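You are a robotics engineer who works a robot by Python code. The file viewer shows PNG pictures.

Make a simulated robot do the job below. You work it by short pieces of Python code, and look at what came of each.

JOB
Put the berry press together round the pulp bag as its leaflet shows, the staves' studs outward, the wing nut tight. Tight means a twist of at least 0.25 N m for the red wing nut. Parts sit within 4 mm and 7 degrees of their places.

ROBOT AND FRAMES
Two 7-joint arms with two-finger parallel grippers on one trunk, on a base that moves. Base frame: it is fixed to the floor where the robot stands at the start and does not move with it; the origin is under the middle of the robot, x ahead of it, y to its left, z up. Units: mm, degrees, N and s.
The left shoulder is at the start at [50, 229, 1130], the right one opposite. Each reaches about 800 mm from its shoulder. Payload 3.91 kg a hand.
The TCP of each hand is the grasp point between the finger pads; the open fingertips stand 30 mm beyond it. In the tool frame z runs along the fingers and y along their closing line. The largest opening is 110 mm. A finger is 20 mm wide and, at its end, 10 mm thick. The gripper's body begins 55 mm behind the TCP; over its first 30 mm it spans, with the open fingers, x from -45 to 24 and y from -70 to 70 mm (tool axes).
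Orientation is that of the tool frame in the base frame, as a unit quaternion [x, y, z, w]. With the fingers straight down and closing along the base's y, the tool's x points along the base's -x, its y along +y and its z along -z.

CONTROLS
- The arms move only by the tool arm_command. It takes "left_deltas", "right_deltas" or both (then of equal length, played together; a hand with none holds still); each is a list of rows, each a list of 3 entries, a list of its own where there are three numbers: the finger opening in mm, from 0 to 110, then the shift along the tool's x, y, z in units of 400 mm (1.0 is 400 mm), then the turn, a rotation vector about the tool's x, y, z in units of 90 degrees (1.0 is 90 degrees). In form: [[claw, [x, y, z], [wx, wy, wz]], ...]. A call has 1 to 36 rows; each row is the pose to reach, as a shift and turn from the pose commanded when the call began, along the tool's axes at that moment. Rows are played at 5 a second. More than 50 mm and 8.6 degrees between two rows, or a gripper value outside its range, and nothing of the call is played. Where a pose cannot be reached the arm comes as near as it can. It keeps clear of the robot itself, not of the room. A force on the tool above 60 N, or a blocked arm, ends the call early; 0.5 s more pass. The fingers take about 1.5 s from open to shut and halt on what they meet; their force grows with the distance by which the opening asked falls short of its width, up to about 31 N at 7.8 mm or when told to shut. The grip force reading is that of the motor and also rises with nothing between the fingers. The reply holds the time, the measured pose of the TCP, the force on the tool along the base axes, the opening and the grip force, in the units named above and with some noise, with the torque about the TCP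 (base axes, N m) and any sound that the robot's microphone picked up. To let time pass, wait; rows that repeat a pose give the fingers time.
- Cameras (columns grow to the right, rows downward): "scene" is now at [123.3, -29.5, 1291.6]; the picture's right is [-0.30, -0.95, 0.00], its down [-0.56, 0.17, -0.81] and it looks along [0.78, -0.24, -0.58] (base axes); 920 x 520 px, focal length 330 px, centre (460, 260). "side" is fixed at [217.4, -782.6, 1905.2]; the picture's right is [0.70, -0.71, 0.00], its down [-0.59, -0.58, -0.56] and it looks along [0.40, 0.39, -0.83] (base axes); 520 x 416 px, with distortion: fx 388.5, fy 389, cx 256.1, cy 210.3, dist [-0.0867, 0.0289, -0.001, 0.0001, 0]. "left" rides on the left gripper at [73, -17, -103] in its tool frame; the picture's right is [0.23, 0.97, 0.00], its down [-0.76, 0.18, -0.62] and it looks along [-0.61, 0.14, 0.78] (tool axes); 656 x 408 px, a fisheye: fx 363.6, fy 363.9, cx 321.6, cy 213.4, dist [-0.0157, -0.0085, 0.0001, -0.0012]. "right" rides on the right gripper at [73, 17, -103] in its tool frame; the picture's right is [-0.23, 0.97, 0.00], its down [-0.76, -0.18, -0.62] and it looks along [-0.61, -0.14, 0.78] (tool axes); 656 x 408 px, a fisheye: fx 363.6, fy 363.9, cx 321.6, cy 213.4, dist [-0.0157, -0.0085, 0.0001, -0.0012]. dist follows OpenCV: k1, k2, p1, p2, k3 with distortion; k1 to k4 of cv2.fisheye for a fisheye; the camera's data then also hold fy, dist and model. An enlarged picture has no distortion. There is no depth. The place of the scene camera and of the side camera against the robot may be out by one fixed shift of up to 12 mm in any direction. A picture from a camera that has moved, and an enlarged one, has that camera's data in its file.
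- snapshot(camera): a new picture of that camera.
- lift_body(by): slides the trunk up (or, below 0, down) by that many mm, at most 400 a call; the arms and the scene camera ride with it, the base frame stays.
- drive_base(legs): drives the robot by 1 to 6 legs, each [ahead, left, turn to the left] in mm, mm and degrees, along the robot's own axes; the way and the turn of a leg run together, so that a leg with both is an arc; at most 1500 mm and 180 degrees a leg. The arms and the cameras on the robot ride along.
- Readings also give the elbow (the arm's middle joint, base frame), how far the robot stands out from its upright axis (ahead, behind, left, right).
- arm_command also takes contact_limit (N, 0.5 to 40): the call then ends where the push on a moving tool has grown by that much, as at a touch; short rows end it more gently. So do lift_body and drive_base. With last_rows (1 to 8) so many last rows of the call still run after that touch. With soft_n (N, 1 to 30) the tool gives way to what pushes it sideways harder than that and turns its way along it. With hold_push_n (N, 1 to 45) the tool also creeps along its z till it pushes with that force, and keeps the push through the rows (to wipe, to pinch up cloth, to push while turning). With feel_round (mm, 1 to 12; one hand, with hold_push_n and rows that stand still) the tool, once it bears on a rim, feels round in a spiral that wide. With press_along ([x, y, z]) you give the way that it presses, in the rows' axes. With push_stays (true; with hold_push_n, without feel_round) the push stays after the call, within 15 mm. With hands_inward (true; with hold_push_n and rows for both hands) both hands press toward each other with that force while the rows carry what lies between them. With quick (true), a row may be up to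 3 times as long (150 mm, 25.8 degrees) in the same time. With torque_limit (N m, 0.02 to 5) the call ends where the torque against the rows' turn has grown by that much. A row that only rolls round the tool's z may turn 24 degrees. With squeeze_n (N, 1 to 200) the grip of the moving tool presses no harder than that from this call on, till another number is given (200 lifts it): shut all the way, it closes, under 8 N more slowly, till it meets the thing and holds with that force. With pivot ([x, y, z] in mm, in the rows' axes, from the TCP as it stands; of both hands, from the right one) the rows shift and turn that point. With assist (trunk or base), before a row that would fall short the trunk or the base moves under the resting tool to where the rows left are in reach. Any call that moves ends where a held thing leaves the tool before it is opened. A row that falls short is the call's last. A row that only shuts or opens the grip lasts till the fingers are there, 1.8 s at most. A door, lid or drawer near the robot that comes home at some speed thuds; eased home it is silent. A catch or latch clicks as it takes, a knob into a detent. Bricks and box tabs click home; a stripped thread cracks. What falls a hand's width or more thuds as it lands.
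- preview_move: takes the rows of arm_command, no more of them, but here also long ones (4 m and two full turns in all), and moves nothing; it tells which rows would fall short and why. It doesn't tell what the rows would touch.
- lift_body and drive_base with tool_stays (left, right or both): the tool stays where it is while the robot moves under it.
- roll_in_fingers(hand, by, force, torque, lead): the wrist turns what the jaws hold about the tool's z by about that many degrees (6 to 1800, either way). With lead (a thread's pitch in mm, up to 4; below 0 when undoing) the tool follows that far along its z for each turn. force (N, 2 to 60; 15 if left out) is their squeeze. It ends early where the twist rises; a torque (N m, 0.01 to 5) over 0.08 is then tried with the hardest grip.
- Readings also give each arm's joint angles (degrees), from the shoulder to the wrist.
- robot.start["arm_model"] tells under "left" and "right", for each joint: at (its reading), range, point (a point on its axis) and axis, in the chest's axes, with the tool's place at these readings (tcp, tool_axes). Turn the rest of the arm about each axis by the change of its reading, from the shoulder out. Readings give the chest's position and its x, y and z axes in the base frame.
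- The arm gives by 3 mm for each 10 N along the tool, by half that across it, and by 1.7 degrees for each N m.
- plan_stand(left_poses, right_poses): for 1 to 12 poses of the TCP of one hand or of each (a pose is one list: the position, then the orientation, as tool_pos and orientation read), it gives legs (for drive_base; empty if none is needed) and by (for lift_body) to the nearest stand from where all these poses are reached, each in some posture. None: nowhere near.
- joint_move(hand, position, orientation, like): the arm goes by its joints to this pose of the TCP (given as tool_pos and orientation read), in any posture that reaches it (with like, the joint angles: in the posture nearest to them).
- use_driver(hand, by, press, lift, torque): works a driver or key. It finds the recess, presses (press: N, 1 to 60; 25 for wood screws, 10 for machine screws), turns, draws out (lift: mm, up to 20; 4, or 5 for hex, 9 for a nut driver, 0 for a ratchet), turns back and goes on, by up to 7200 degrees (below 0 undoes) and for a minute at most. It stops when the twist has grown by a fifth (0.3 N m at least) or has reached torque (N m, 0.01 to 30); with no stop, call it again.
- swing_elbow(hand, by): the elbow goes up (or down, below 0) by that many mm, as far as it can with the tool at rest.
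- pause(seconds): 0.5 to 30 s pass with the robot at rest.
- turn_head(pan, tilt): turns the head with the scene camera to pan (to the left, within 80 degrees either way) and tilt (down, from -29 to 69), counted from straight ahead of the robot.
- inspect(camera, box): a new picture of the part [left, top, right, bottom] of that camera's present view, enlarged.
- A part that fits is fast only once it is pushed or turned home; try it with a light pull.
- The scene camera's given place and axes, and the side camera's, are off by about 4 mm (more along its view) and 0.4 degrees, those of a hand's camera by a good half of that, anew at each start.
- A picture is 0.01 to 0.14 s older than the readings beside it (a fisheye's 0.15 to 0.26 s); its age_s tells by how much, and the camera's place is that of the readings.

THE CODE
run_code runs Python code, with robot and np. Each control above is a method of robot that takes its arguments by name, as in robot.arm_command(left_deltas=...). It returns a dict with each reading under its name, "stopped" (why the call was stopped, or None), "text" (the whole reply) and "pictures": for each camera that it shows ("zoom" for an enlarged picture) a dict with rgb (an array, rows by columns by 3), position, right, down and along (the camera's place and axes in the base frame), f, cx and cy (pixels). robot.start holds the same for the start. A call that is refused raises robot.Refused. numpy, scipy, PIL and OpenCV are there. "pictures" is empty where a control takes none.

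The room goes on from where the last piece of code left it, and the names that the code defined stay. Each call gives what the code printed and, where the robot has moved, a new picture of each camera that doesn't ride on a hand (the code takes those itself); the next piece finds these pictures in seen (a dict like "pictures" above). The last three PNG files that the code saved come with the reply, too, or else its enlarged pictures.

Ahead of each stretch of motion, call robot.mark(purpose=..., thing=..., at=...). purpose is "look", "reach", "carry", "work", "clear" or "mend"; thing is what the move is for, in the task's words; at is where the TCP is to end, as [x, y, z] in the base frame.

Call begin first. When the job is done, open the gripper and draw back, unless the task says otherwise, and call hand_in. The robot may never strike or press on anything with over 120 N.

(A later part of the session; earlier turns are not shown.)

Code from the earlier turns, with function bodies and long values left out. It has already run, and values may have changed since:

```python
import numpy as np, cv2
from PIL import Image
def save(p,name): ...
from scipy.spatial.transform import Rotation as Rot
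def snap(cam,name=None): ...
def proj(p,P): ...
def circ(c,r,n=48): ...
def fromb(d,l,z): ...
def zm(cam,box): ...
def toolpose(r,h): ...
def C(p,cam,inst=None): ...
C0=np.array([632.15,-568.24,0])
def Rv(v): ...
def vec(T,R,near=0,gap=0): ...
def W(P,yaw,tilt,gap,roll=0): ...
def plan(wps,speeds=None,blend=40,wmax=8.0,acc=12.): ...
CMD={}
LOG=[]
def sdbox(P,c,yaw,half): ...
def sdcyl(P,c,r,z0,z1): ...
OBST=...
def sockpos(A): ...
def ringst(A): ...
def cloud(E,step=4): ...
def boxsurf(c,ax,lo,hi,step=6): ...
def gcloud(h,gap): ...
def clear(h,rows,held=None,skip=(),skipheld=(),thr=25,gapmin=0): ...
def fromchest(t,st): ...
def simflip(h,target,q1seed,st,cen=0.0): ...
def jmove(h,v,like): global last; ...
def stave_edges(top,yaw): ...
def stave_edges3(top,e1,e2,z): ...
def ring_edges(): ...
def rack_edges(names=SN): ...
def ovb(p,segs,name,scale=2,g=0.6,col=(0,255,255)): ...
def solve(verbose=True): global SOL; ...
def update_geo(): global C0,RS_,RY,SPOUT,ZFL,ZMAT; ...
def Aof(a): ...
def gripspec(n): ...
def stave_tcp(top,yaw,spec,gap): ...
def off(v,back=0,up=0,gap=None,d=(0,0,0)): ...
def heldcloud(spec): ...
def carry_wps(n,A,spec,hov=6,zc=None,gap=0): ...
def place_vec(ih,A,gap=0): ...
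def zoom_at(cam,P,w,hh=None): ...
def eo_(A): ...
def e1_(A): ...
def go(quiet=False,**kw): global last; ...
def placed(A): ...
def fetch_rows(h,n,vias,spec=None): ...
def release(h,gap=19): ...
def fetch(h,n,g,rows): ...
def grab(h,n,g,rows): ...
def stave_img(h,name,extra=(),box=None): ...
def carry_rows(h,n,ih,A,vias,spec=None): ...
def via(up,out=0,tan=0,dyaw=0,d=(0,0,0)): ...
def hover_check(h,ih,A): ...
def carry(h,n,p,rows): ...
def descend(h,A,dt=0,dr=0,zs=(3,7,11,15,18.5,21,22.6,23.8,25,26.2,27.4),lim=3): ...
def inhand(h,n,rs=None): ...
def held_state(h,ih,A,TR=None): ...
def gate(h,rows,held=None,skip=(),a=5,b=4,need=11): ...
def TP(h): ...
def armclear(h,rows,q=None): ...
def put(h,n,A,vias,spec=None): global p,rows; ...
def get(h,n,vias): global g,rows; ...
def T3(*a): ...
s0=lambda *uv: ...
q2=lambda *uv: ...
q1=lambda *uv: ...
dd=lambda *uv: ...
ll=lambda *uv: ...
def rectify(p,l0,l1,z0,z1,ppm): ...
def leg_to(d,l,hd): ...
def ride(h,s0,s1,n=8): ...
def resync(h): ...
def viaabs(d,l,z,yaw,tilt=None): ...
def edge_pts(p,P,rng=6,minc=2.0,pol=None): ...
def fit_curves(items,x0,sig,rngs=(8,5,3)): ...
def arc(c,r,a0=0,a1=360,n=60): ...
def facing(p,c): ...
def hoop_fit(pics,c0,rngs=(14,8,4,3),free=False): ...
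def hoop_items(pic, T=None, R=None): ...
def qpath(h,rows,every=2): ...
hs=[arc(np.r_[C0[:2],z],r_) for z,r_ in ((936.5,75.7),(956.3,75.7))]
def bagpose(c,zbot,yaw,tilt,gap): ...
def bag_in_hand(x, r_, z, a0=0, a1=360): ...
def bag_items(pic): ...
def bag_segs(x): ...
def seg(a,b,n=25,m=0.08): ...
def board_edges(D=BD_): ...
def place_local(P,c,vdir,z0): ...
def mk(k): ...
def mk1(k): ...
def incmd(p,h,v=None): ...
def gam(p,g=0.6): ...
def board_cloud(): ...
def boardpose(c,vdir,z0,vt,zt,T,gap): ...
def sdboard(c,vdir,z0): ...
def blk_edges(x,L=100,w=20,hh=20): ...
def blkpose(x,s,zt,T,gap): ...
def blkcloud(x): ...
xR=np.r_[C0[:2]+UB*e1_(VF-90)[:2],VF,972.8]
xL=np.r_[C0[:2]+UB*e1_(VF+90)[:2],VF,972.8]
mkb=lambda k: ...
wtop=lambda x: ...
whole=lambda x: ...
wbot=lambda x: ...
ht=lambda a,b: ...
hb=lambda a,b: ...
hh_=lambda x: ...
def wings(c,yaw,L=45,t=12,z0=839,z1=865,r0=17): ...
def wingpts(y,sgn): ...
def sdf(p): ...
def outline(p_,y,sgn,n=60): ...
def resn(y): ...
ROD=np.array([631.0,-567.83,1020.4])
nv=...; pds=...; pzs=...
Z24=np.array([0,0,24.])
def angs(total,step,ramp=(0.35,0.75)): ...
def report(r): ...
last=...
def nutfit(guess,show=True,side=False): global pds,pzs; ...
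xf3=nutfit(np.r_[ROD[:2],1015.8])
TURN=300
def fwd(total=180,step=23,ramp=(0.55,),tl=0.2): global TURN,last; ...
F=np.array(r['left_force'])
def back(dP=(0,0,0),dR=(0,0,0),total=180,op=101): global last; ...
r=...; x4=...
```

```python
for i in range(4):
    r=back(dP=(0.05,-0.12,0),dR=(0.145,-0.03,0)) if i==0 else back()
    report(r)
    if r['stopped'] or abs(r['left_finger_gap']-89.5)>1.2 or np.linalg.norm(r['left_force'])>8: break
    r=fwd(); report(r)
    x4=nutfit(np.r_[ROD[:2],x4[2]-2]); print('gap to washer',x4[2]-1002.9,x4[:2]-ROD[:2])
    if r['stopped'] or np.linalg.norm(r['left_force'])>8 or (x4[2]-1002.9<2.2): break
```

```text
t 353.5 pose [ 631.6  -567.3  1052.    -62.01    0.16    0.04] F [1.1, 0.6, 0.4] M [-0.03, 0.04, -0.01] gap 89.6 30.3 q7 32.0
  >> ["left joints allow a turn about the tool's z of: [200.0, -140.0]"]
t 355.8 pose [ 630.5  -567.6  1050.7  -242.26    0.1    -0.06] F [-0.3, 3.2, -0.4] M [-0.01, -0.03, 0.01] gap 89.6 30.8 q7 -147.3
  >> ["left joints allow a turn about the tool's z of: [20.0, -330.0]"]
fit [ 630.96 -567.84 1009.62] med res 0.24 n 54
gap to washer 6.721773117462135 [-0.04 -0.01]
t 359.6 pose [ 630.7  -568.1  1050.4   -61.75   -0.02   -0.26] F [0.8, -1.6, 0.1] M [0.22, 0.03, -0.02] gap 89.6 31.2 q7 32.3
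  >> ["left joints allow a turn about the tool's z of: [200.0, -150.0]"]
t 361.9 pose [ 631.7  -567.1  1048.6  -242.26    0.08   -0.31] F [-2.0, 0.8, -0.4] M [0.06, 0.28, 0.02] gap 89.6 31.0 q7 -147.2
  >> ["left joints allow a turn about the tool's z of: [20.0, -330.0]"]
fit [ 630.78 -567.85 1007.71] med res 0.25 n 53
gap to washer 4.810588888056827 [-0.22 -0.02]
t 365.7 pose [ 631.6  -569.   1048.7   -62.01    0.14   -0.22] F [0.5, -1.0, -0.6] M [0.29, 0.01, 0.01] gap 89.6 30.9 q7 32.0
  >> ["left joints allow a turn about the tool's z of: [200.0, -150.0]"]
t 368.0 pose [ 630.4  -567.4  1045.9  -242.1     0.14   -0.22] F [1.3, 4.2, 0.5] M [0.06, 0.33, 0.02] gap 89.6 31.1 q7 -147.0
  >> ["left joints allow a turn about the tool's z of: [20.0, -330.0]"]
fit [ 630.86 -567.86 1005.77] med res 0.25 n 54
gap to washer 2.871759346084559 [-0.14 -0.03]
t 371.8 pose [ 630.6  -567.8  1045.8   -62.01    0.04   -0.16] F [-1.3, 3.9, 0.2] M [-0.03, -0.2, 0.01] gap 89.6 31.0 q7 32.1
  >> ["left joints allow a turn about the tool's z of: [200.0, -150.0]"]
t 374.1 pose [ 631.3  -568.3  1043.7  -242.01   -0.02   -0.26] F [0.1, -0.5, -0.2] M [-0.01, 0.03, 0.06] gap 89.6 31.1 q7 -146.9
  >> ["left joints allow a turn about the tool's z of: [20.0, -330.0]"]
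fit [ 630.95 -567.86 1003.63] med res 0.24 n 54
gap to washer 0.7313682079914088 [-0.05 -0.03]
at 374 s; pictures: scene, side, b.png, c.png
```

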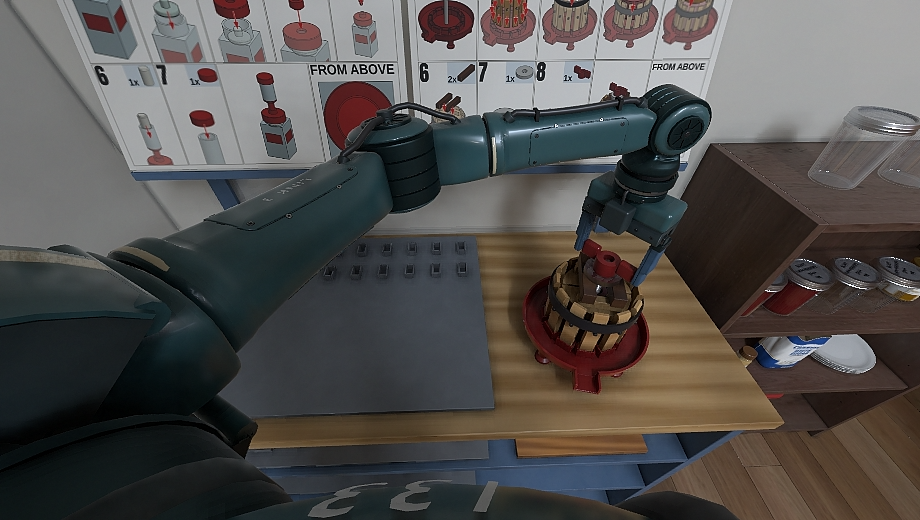

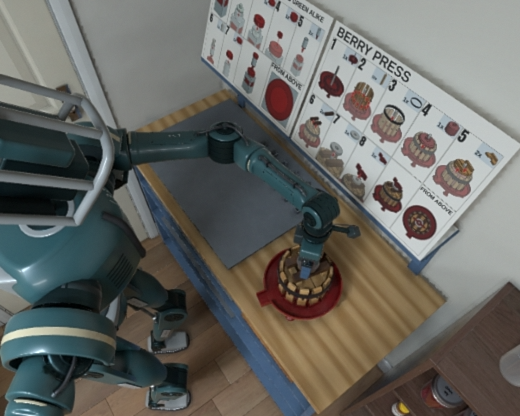

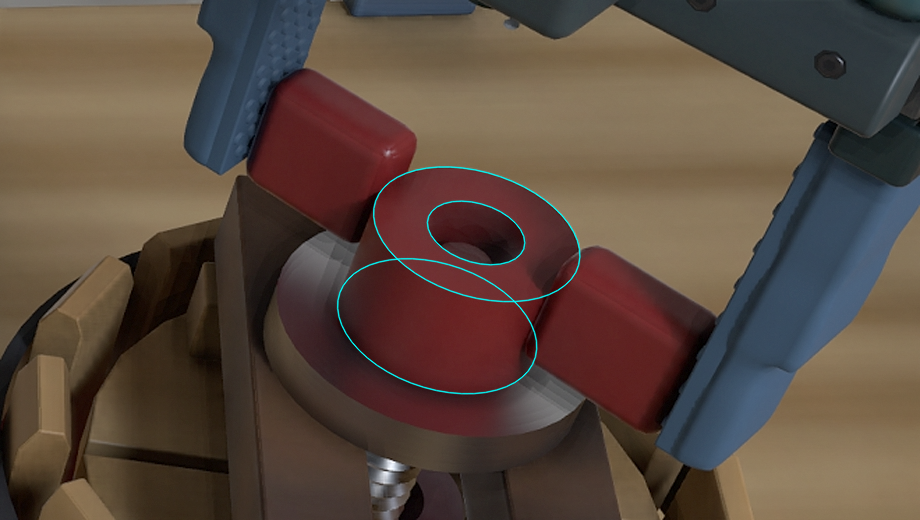

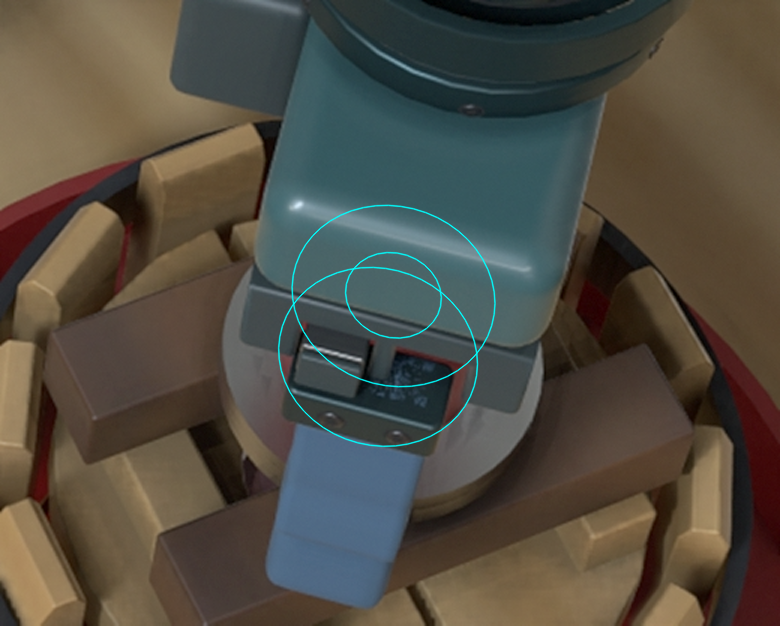

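```python
r=back(); report(r)
def slow(A,tl):
    global last,TURN
    rows=[[0,[0,0,4*a/360/400],[0,0,a/90]] for a in A]
    r=robot.arm_command(left_deltas=rows,torque_limit=tl); last=r; LOG.append(r)
    y0=CMD['left'][3]; m=vec(*toolpose(r,'left'),y0-A[-1]/2)
    CMD['left'][3]=m[3] if r['stopped'] else y0-A[-1]; print('turned',y0-m[3]); return r
if not r['stopped'] and abs(r['left_finger_gap']-89.5)<1.2 and np.linalg.norm(r['left_force'])<8:
    A=np.cumsum([5,9,9,7,5]+[3.2]*28)
    r=slow(A,0.15); report(r)
    x4=nutfit(np.r_[ROD[:2],1003]); print(x4[2]-1002.9,x4[:2]-ROD[:2])
```

```text
t 377.9 pose [ 631.4  -568.8  1043.4   -61.85    0.2    -0.12] F [2.4, -0.4, -0.2] M [0.03, 0.01, -0.03] gap 89.6 30.7 q7 32.3
  >> ["left joints allow a turn about the tool's z of: [200.0, -150.0]"]
turned 66.40823199664203
t 381.6 pose [ 630.5  -569.2  1042.7  -128.41    0.31   -0.11] F [0.0, 0.3, -0.5] M [0.02, 0.04, -0.14] gap 89.6 31.9 q7 -33.7
  >> ["left joints allow a turn about the tool's z of: [140.0, -210.0]", 'stopped in row 16 (left hand): the torque grew by the amount asked; the commanded pose is now the measured one']
fit [ 631.   -567.84 1003.31] med res 0.91 n 23
0.41463346132593415 [ 0.   -0.01]
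at 382 s; pictures: scene, side, b.png, c.png
```

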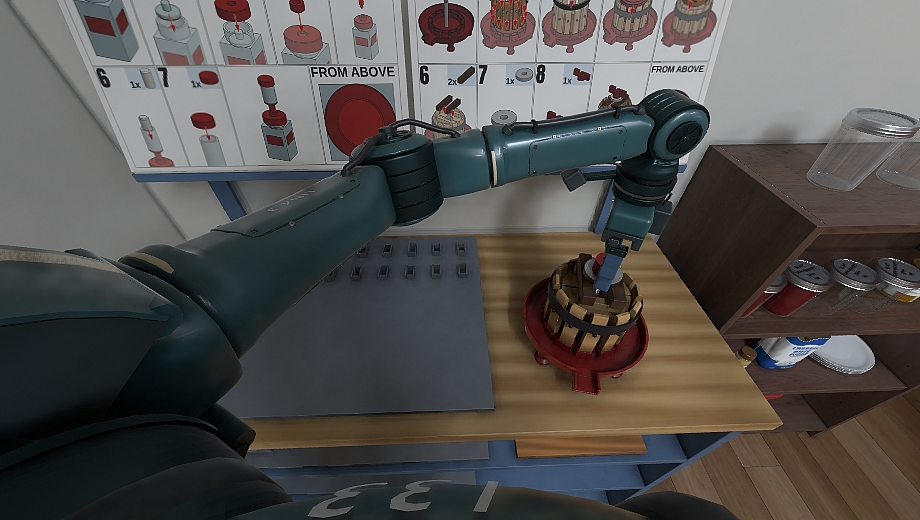

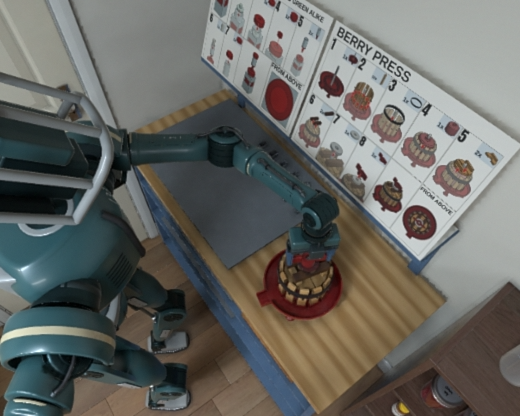

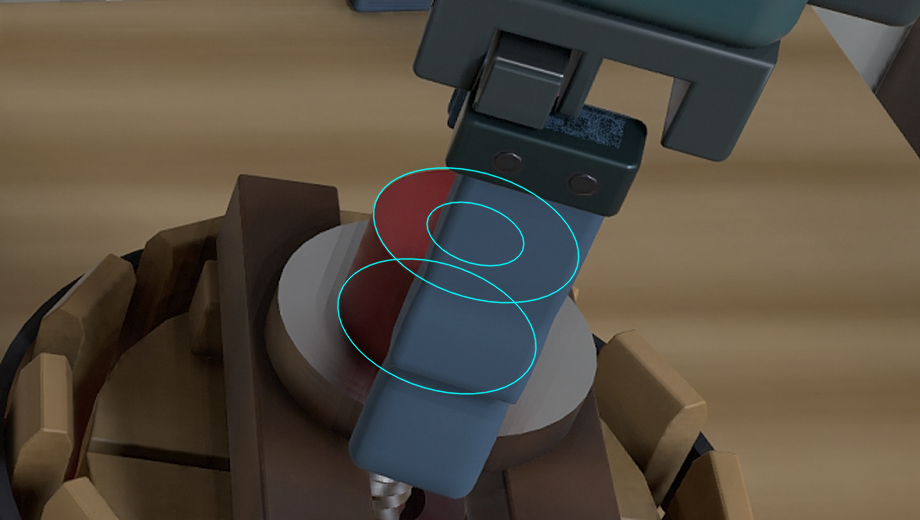

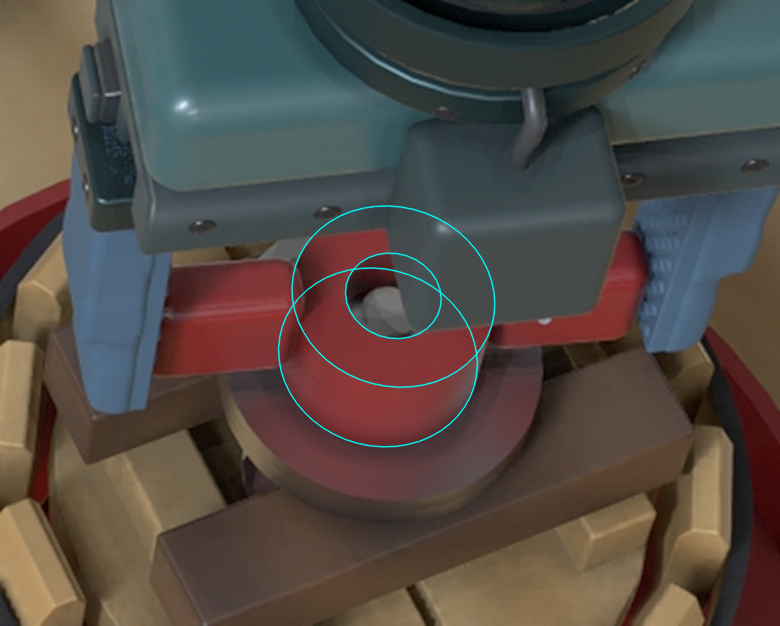

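```python
def step(a,tl=0.7):
    global last
    n=max(2,int(np.ceil(a/1.5))); A=np.linspace(0,a,n+1)[1:]
    rows=[[0,[0,0,4*x/360/400],[0,0,x/90]] for x in A]
    r=robot.arm_command(left_deltas=rows,torque_limit=tl); last=r; LOG.append(r)
    if not r['stopped']: CMD['left'][3]-=a
    m=report(r); return r
r=step(1.2)
```

```text
t 382.3 pose [ 630.5  -569.2  1042.6  -129.07    0.1    -0.21] F [-0.9, 0.1, -0.1] M [0.0, 0.0, 0.21] gap 89.6 31.0 q7 -34.3
  >> ["left joints allow a turn about the tool's z of: [130.0, -210.0]"]
at 382 s; pictures: scene, side
```

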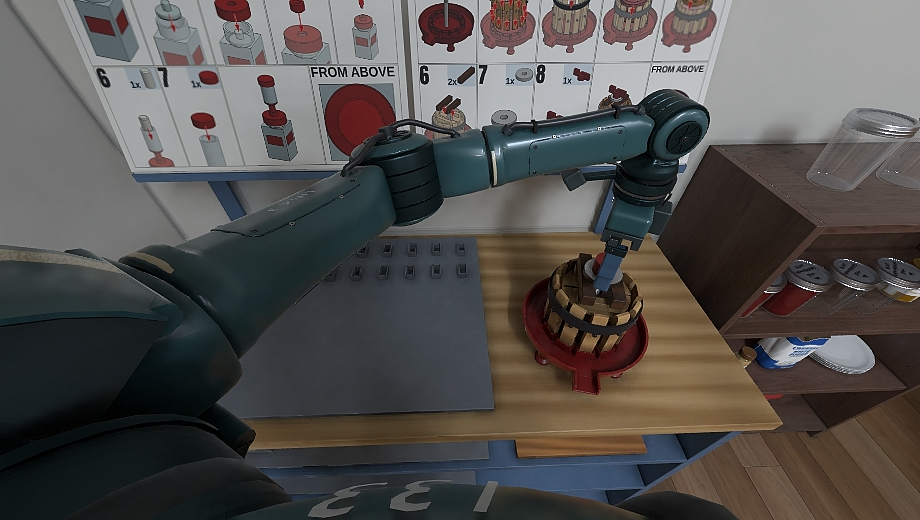

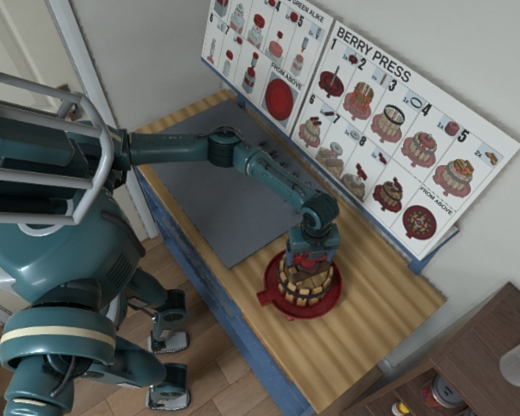

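```python
r=step(1.0)
```

```text
t 382.8 pose [ 630.5  -569.2  1042.6  -129.69    0.26   -0.01] F [-0.3, 0.3, -0.3] M [0.0, 0.02, 0.21] gap 89.6 31.1 q7 -35.0
  >> ["left joints allow a turn about the tool's z of: [130.0, -210.0]"]
at 383 s; pictures: scene, side
```

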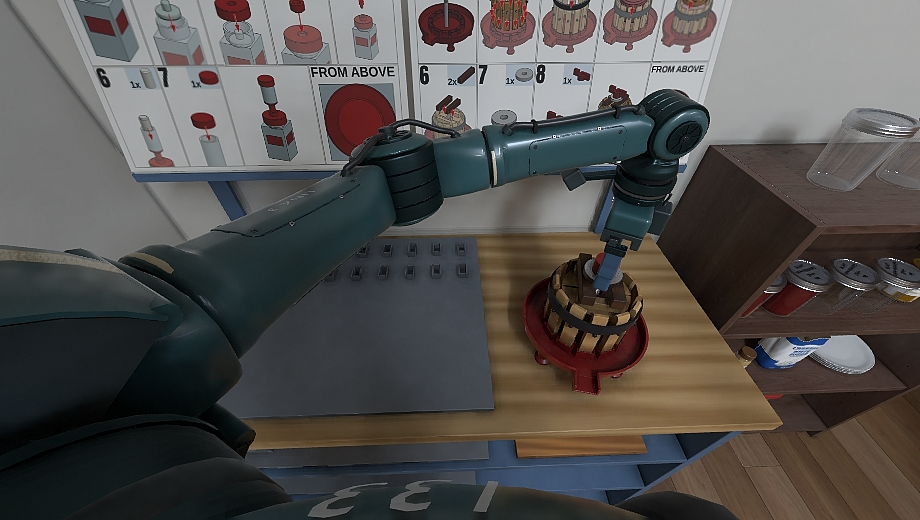

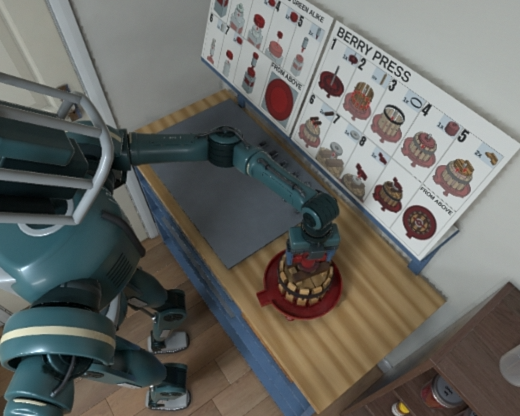

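```python
def basepic(): return zm('scene',[520,240,660,400])
b0=basepic()
r=step(6,tl=0.35)
b1=basepic()
def shiftof(a,b,box):
    l,t,r_,bt=box; A=cv2.cvtColor(a['rgb'],cv2.COLOR_RGB2GRAY)[t:bt,l:r_].astype(np.float32); B=cv2.cvtColor(b['rgb'],cv2.COLOR_RGB2GRAY)[t:bt,l:r_].astype(np.float32)
    return np.round(cv2.phaseCorrelate(A,B,cv2.createHanningWindow(A.shape[::-1],cv2.CV_32F))[0],2)
print(b0['rgb'].shape); Image.fromarray(np.hstack([b0['rgb'][:,200:720],b1['rgb'][:,200:720]])).save('a.png')
print('spout',shiftof(b0,b1,(390,410,520,510)),'hoop',shiftof(b0,b1,(330,240,600,380)))
```

```text
t 383.8 pose [ 630.5  -569.1  1042.6  -135.44    0.19   -0.17] F [0.3, 0.4, -0.1] M [-0.02, 0.13, 0.49] gap 89.6 30.7 q7 -40.8
  >> ["left joints allow a turn about the tool's z of: [130.0, -220.0]"]
(520, 920, 3)
spout [0.45 0.  ] hoop [-0.   -0.03]
at 384 s; pictures: scene, side, a.png
```

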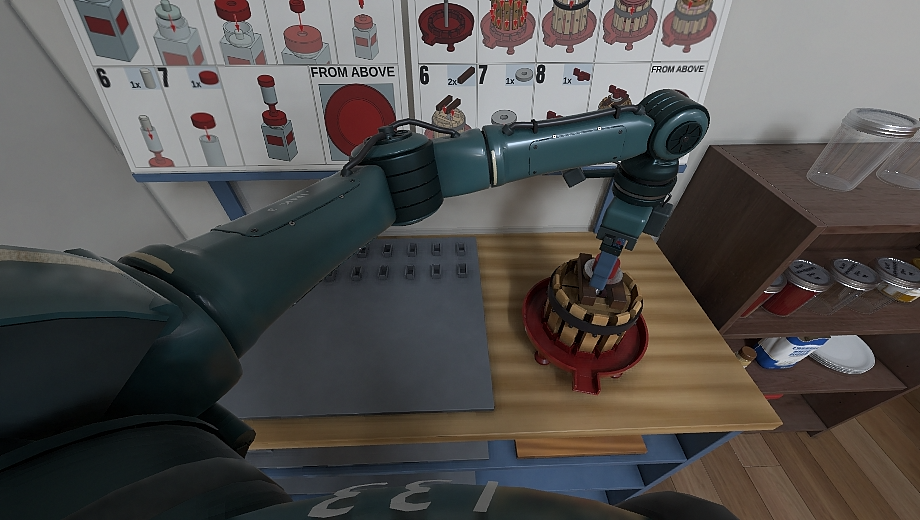

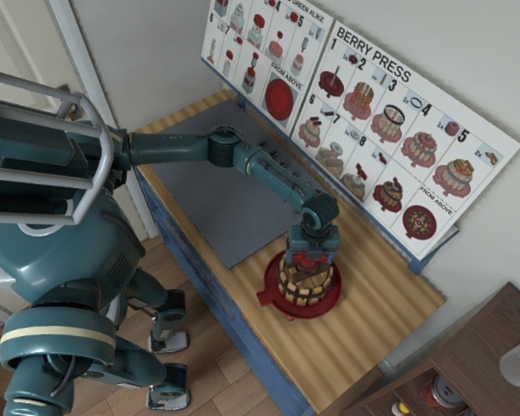

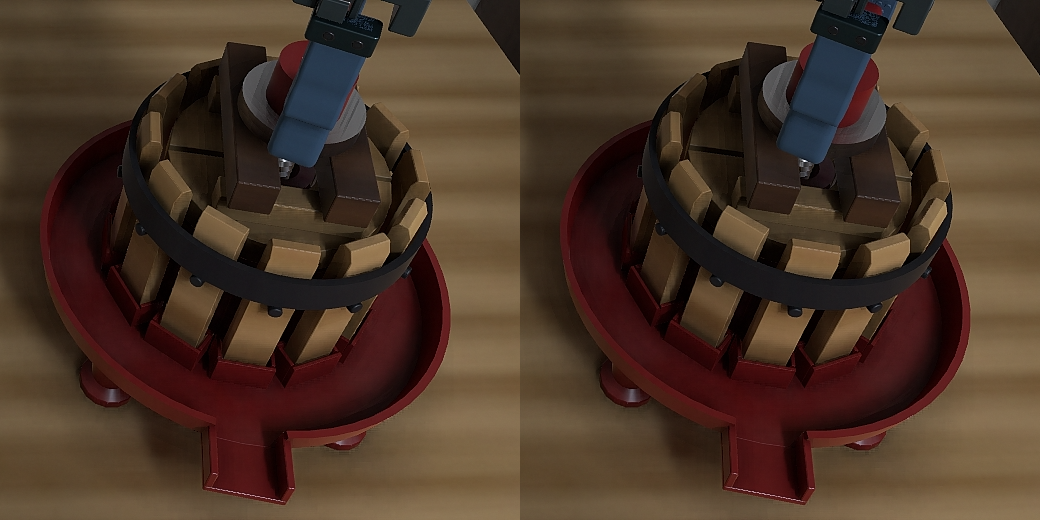

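```python
CMD['left']=W([631.0,-568.2,1042.6],-135.7,0,0)
OBST['nutset']=lambda P: np.minimum(sdcyl(P,ROD,18,1003,1027),sdbox(P,[ROD[0],ROD[1],1024],-135.5+90,np.array([44.8,6,12.7])))
s=off(CMD['left'],gap=104)
r1=plan([s,off(s,up=30),off(s,up=50),W(fromb(700,-330,1092),-120,6,104),W(fromb(690,-190,1050),-100,12,104)],[12,20,32,28],blend=[8,16,60],acc=7)
qpath('left',r1,2); ac=armclear('left',r1); print(ac); ok=gate('left',r1,need=9)
if ok and ac[1]>4:
    robot.mark(purpose='clear',thing='wing nut',at=r1[-1][:3].round(1).tolist())
    release('left',104); report(last)
    r=go(left=r1)
    pz=zoom_at('scene',np.r_[C0[:2],985],150)
    ovb(C(pz,'scene'),list(blk_edges(xR,hh=19.5).values())+list(blk_edges(xL,hh=19.5).values())+nv(np.r_[ROD[:2],1003.0]),'a.png',1,0.7)
    save(gam(zoom_at('side',np.r_[C0[:2],950],100),0.8),'b.png')
    save(gam(zm('scene',[500,230,680,405]),0.7),'c.png')
```

```text
0 [ 714. -459. 1048.] [-136.    0.] [ 83.   7. -77.  64.  78. -98. -41.] dq 1.0 0.0
2 [ 714. -459. 1070.] [-136.    0.] [  85.    7.  -76.   64.   80. -100.  -41.] dq 1.0 0.0
4 [ 712. -438. 1092.] [-133.    1.] [  86.   12.  -75.   71.   82. -102.  -36.] dq 7.0 0.0
6 [ 705. -379. 1092.] [-126.    4.] [  84.   24.  -73.   87.   85. -101.  -25.] dq 8.0 0.0
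8 [ 700. -322. 1086.] [-119.    6.] [ 81.  36. -71. 101.  87. -99. -16.] dq 6.0 0.0
10 [ 696. -270. 1074.] [-111.    9.] [ 78.  48. -70. 111.  88. -95. -10.] dq 6.0 0.0
12 [ 692. -222. 1060.] [-105.   11.] [ 74.  59. -69. 119.  87. -90.  -6.] dq 5.0 0.0
14 [ 690. -195. 1051.] [-101.   12.] [ 72.  65. -68. 123.  87. -86.  -5.] dq 3.0 0.0
({}, 13, array([ 71.,  66., -69., 124.,  87., -86.,  -4.]), array([ 651.,  145., 1197.]))
gate True 16 {'nutset': (6.9, 0.0)} mid {} every row is in reach
t 384.3 pose [ 630.5  -569.1  1042.6  -136.46    0.3    -0.13] F [-0.7, 0.7, 0.2] M [-0.03, 0.01, 0.0] gap 103.5 0.0 q7 -41.6
  >> ["left joints allow a turn about the tool's z of: [130.0, -220.0]"]
t=387.9 n=16 left pose [ 653.7  -300.5  1047.3  -100.46   12.22   -0.14] err [ 3.27 -1.94 -2.7  -0.46  0.22 -0.14] F [-0.1, -0.2, 0.2] M [0.02, 0.0, 0.01] gap 103.5 0.0 q [64.3, 65.1, -61.0, 123.6, 85.2, -88.1, -5.7]
at 388 s; pictures: scene, side, a.png, b.png, c.png
```

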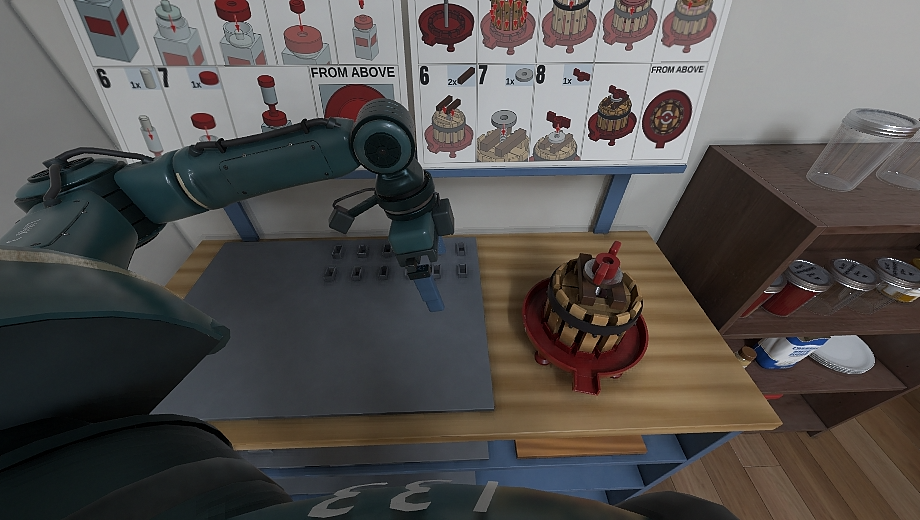

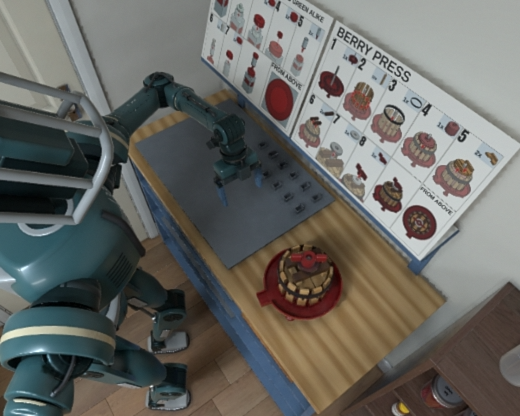

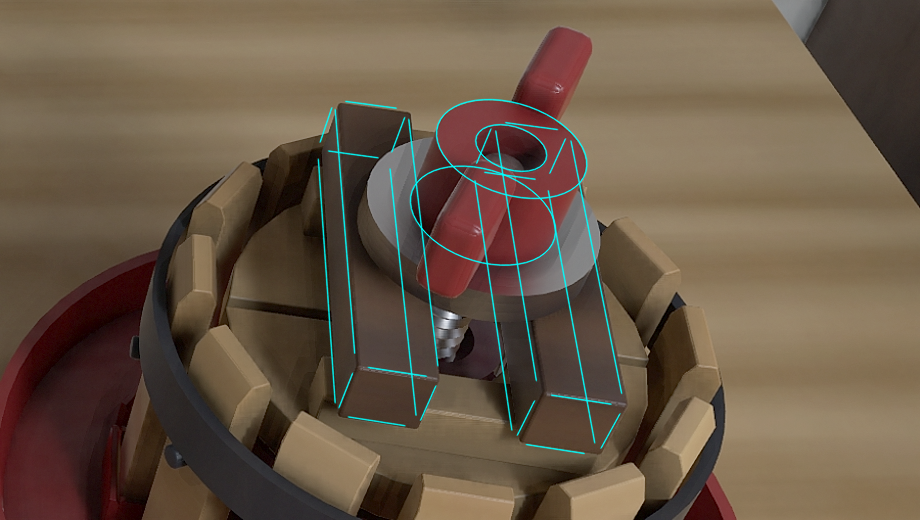

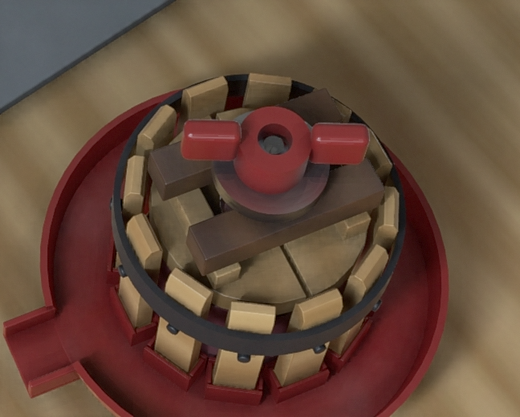

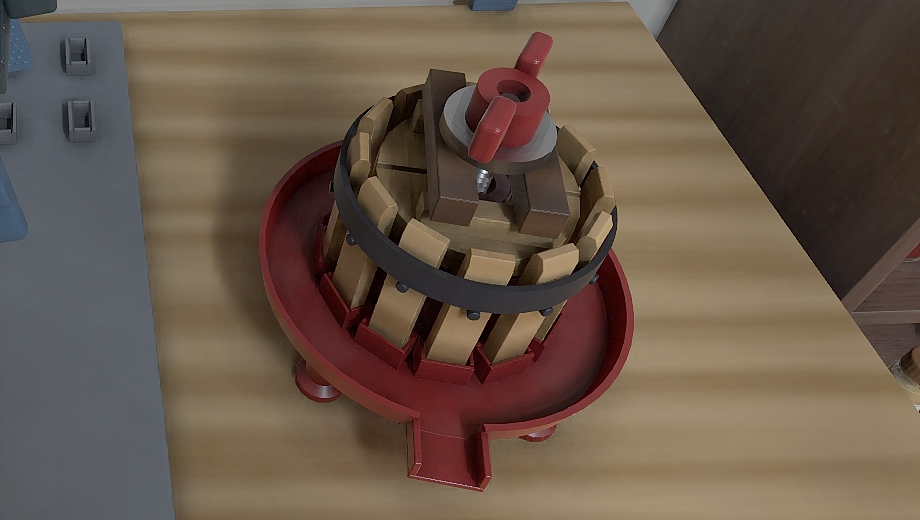

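```python
p_=snap('left'); uv=proj(C(p_,'left'),np.array([np.r_[C0[:2],940]]))[0]; print(uv)
l=float(np.clip(uv[0]-110,0,656-220)); t=float(np.clip(uv[1]-100,0,408-200))
save(gam(zm('left',[l,t,l+220,t+200]),0.65),'a.png')
pz=zoom_at('scene',np.r_[C0[:2],935],190); ovb(C(pz,'scene'),hs,'b.png',1,0.7)
pd=zoom_at('side',np.r_[C0[:2],935],100); ovb(C(pd,'side','d0'),hs,'c.png',1.6,0.7)
```

```text
[297.85 287.89]
at 388 s; pictures: a.png, b.png, c.png
```

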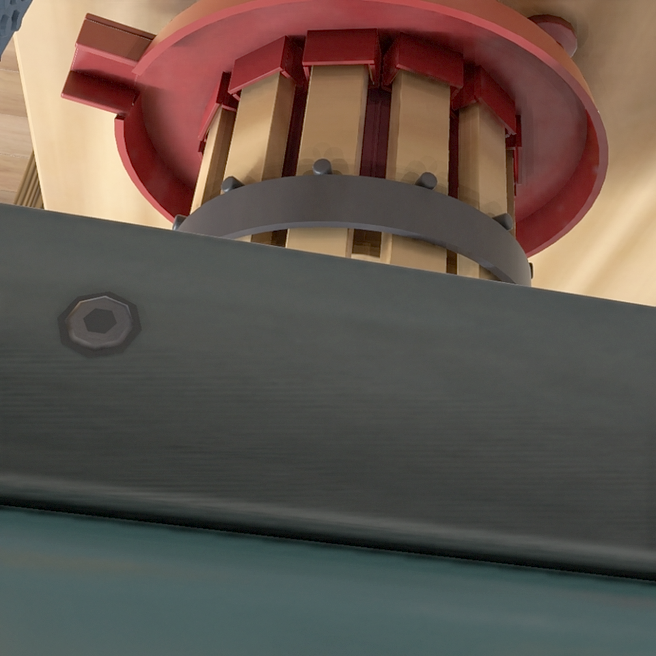

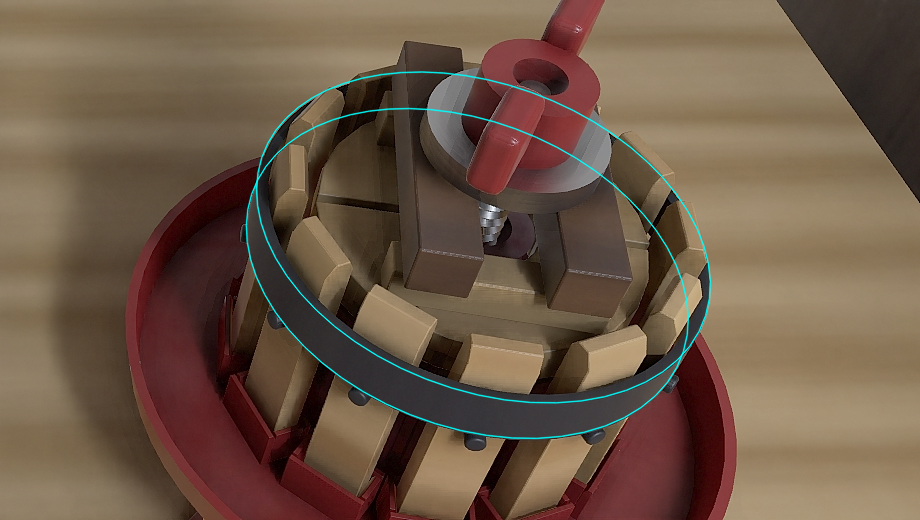

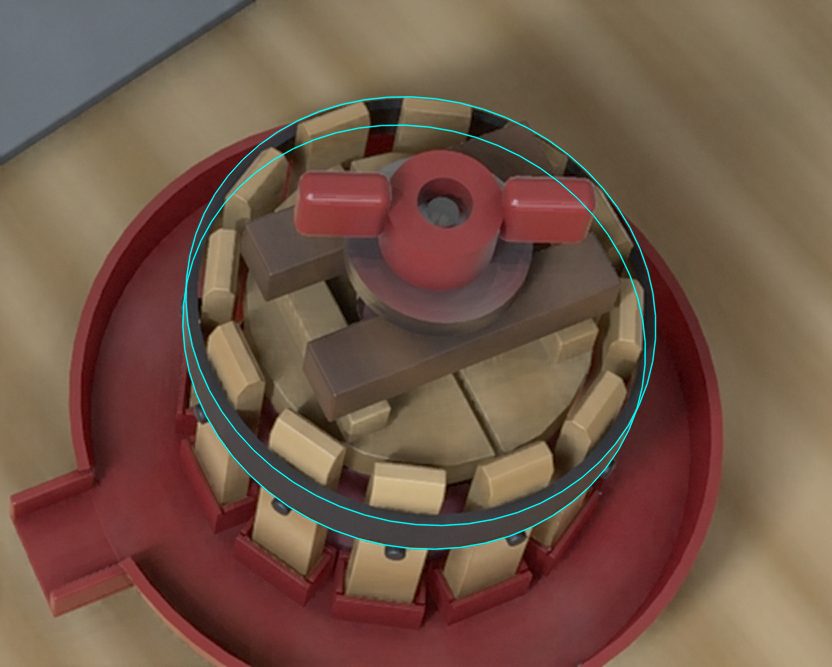

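Request:
hand_in()

```text
Handed in.
```

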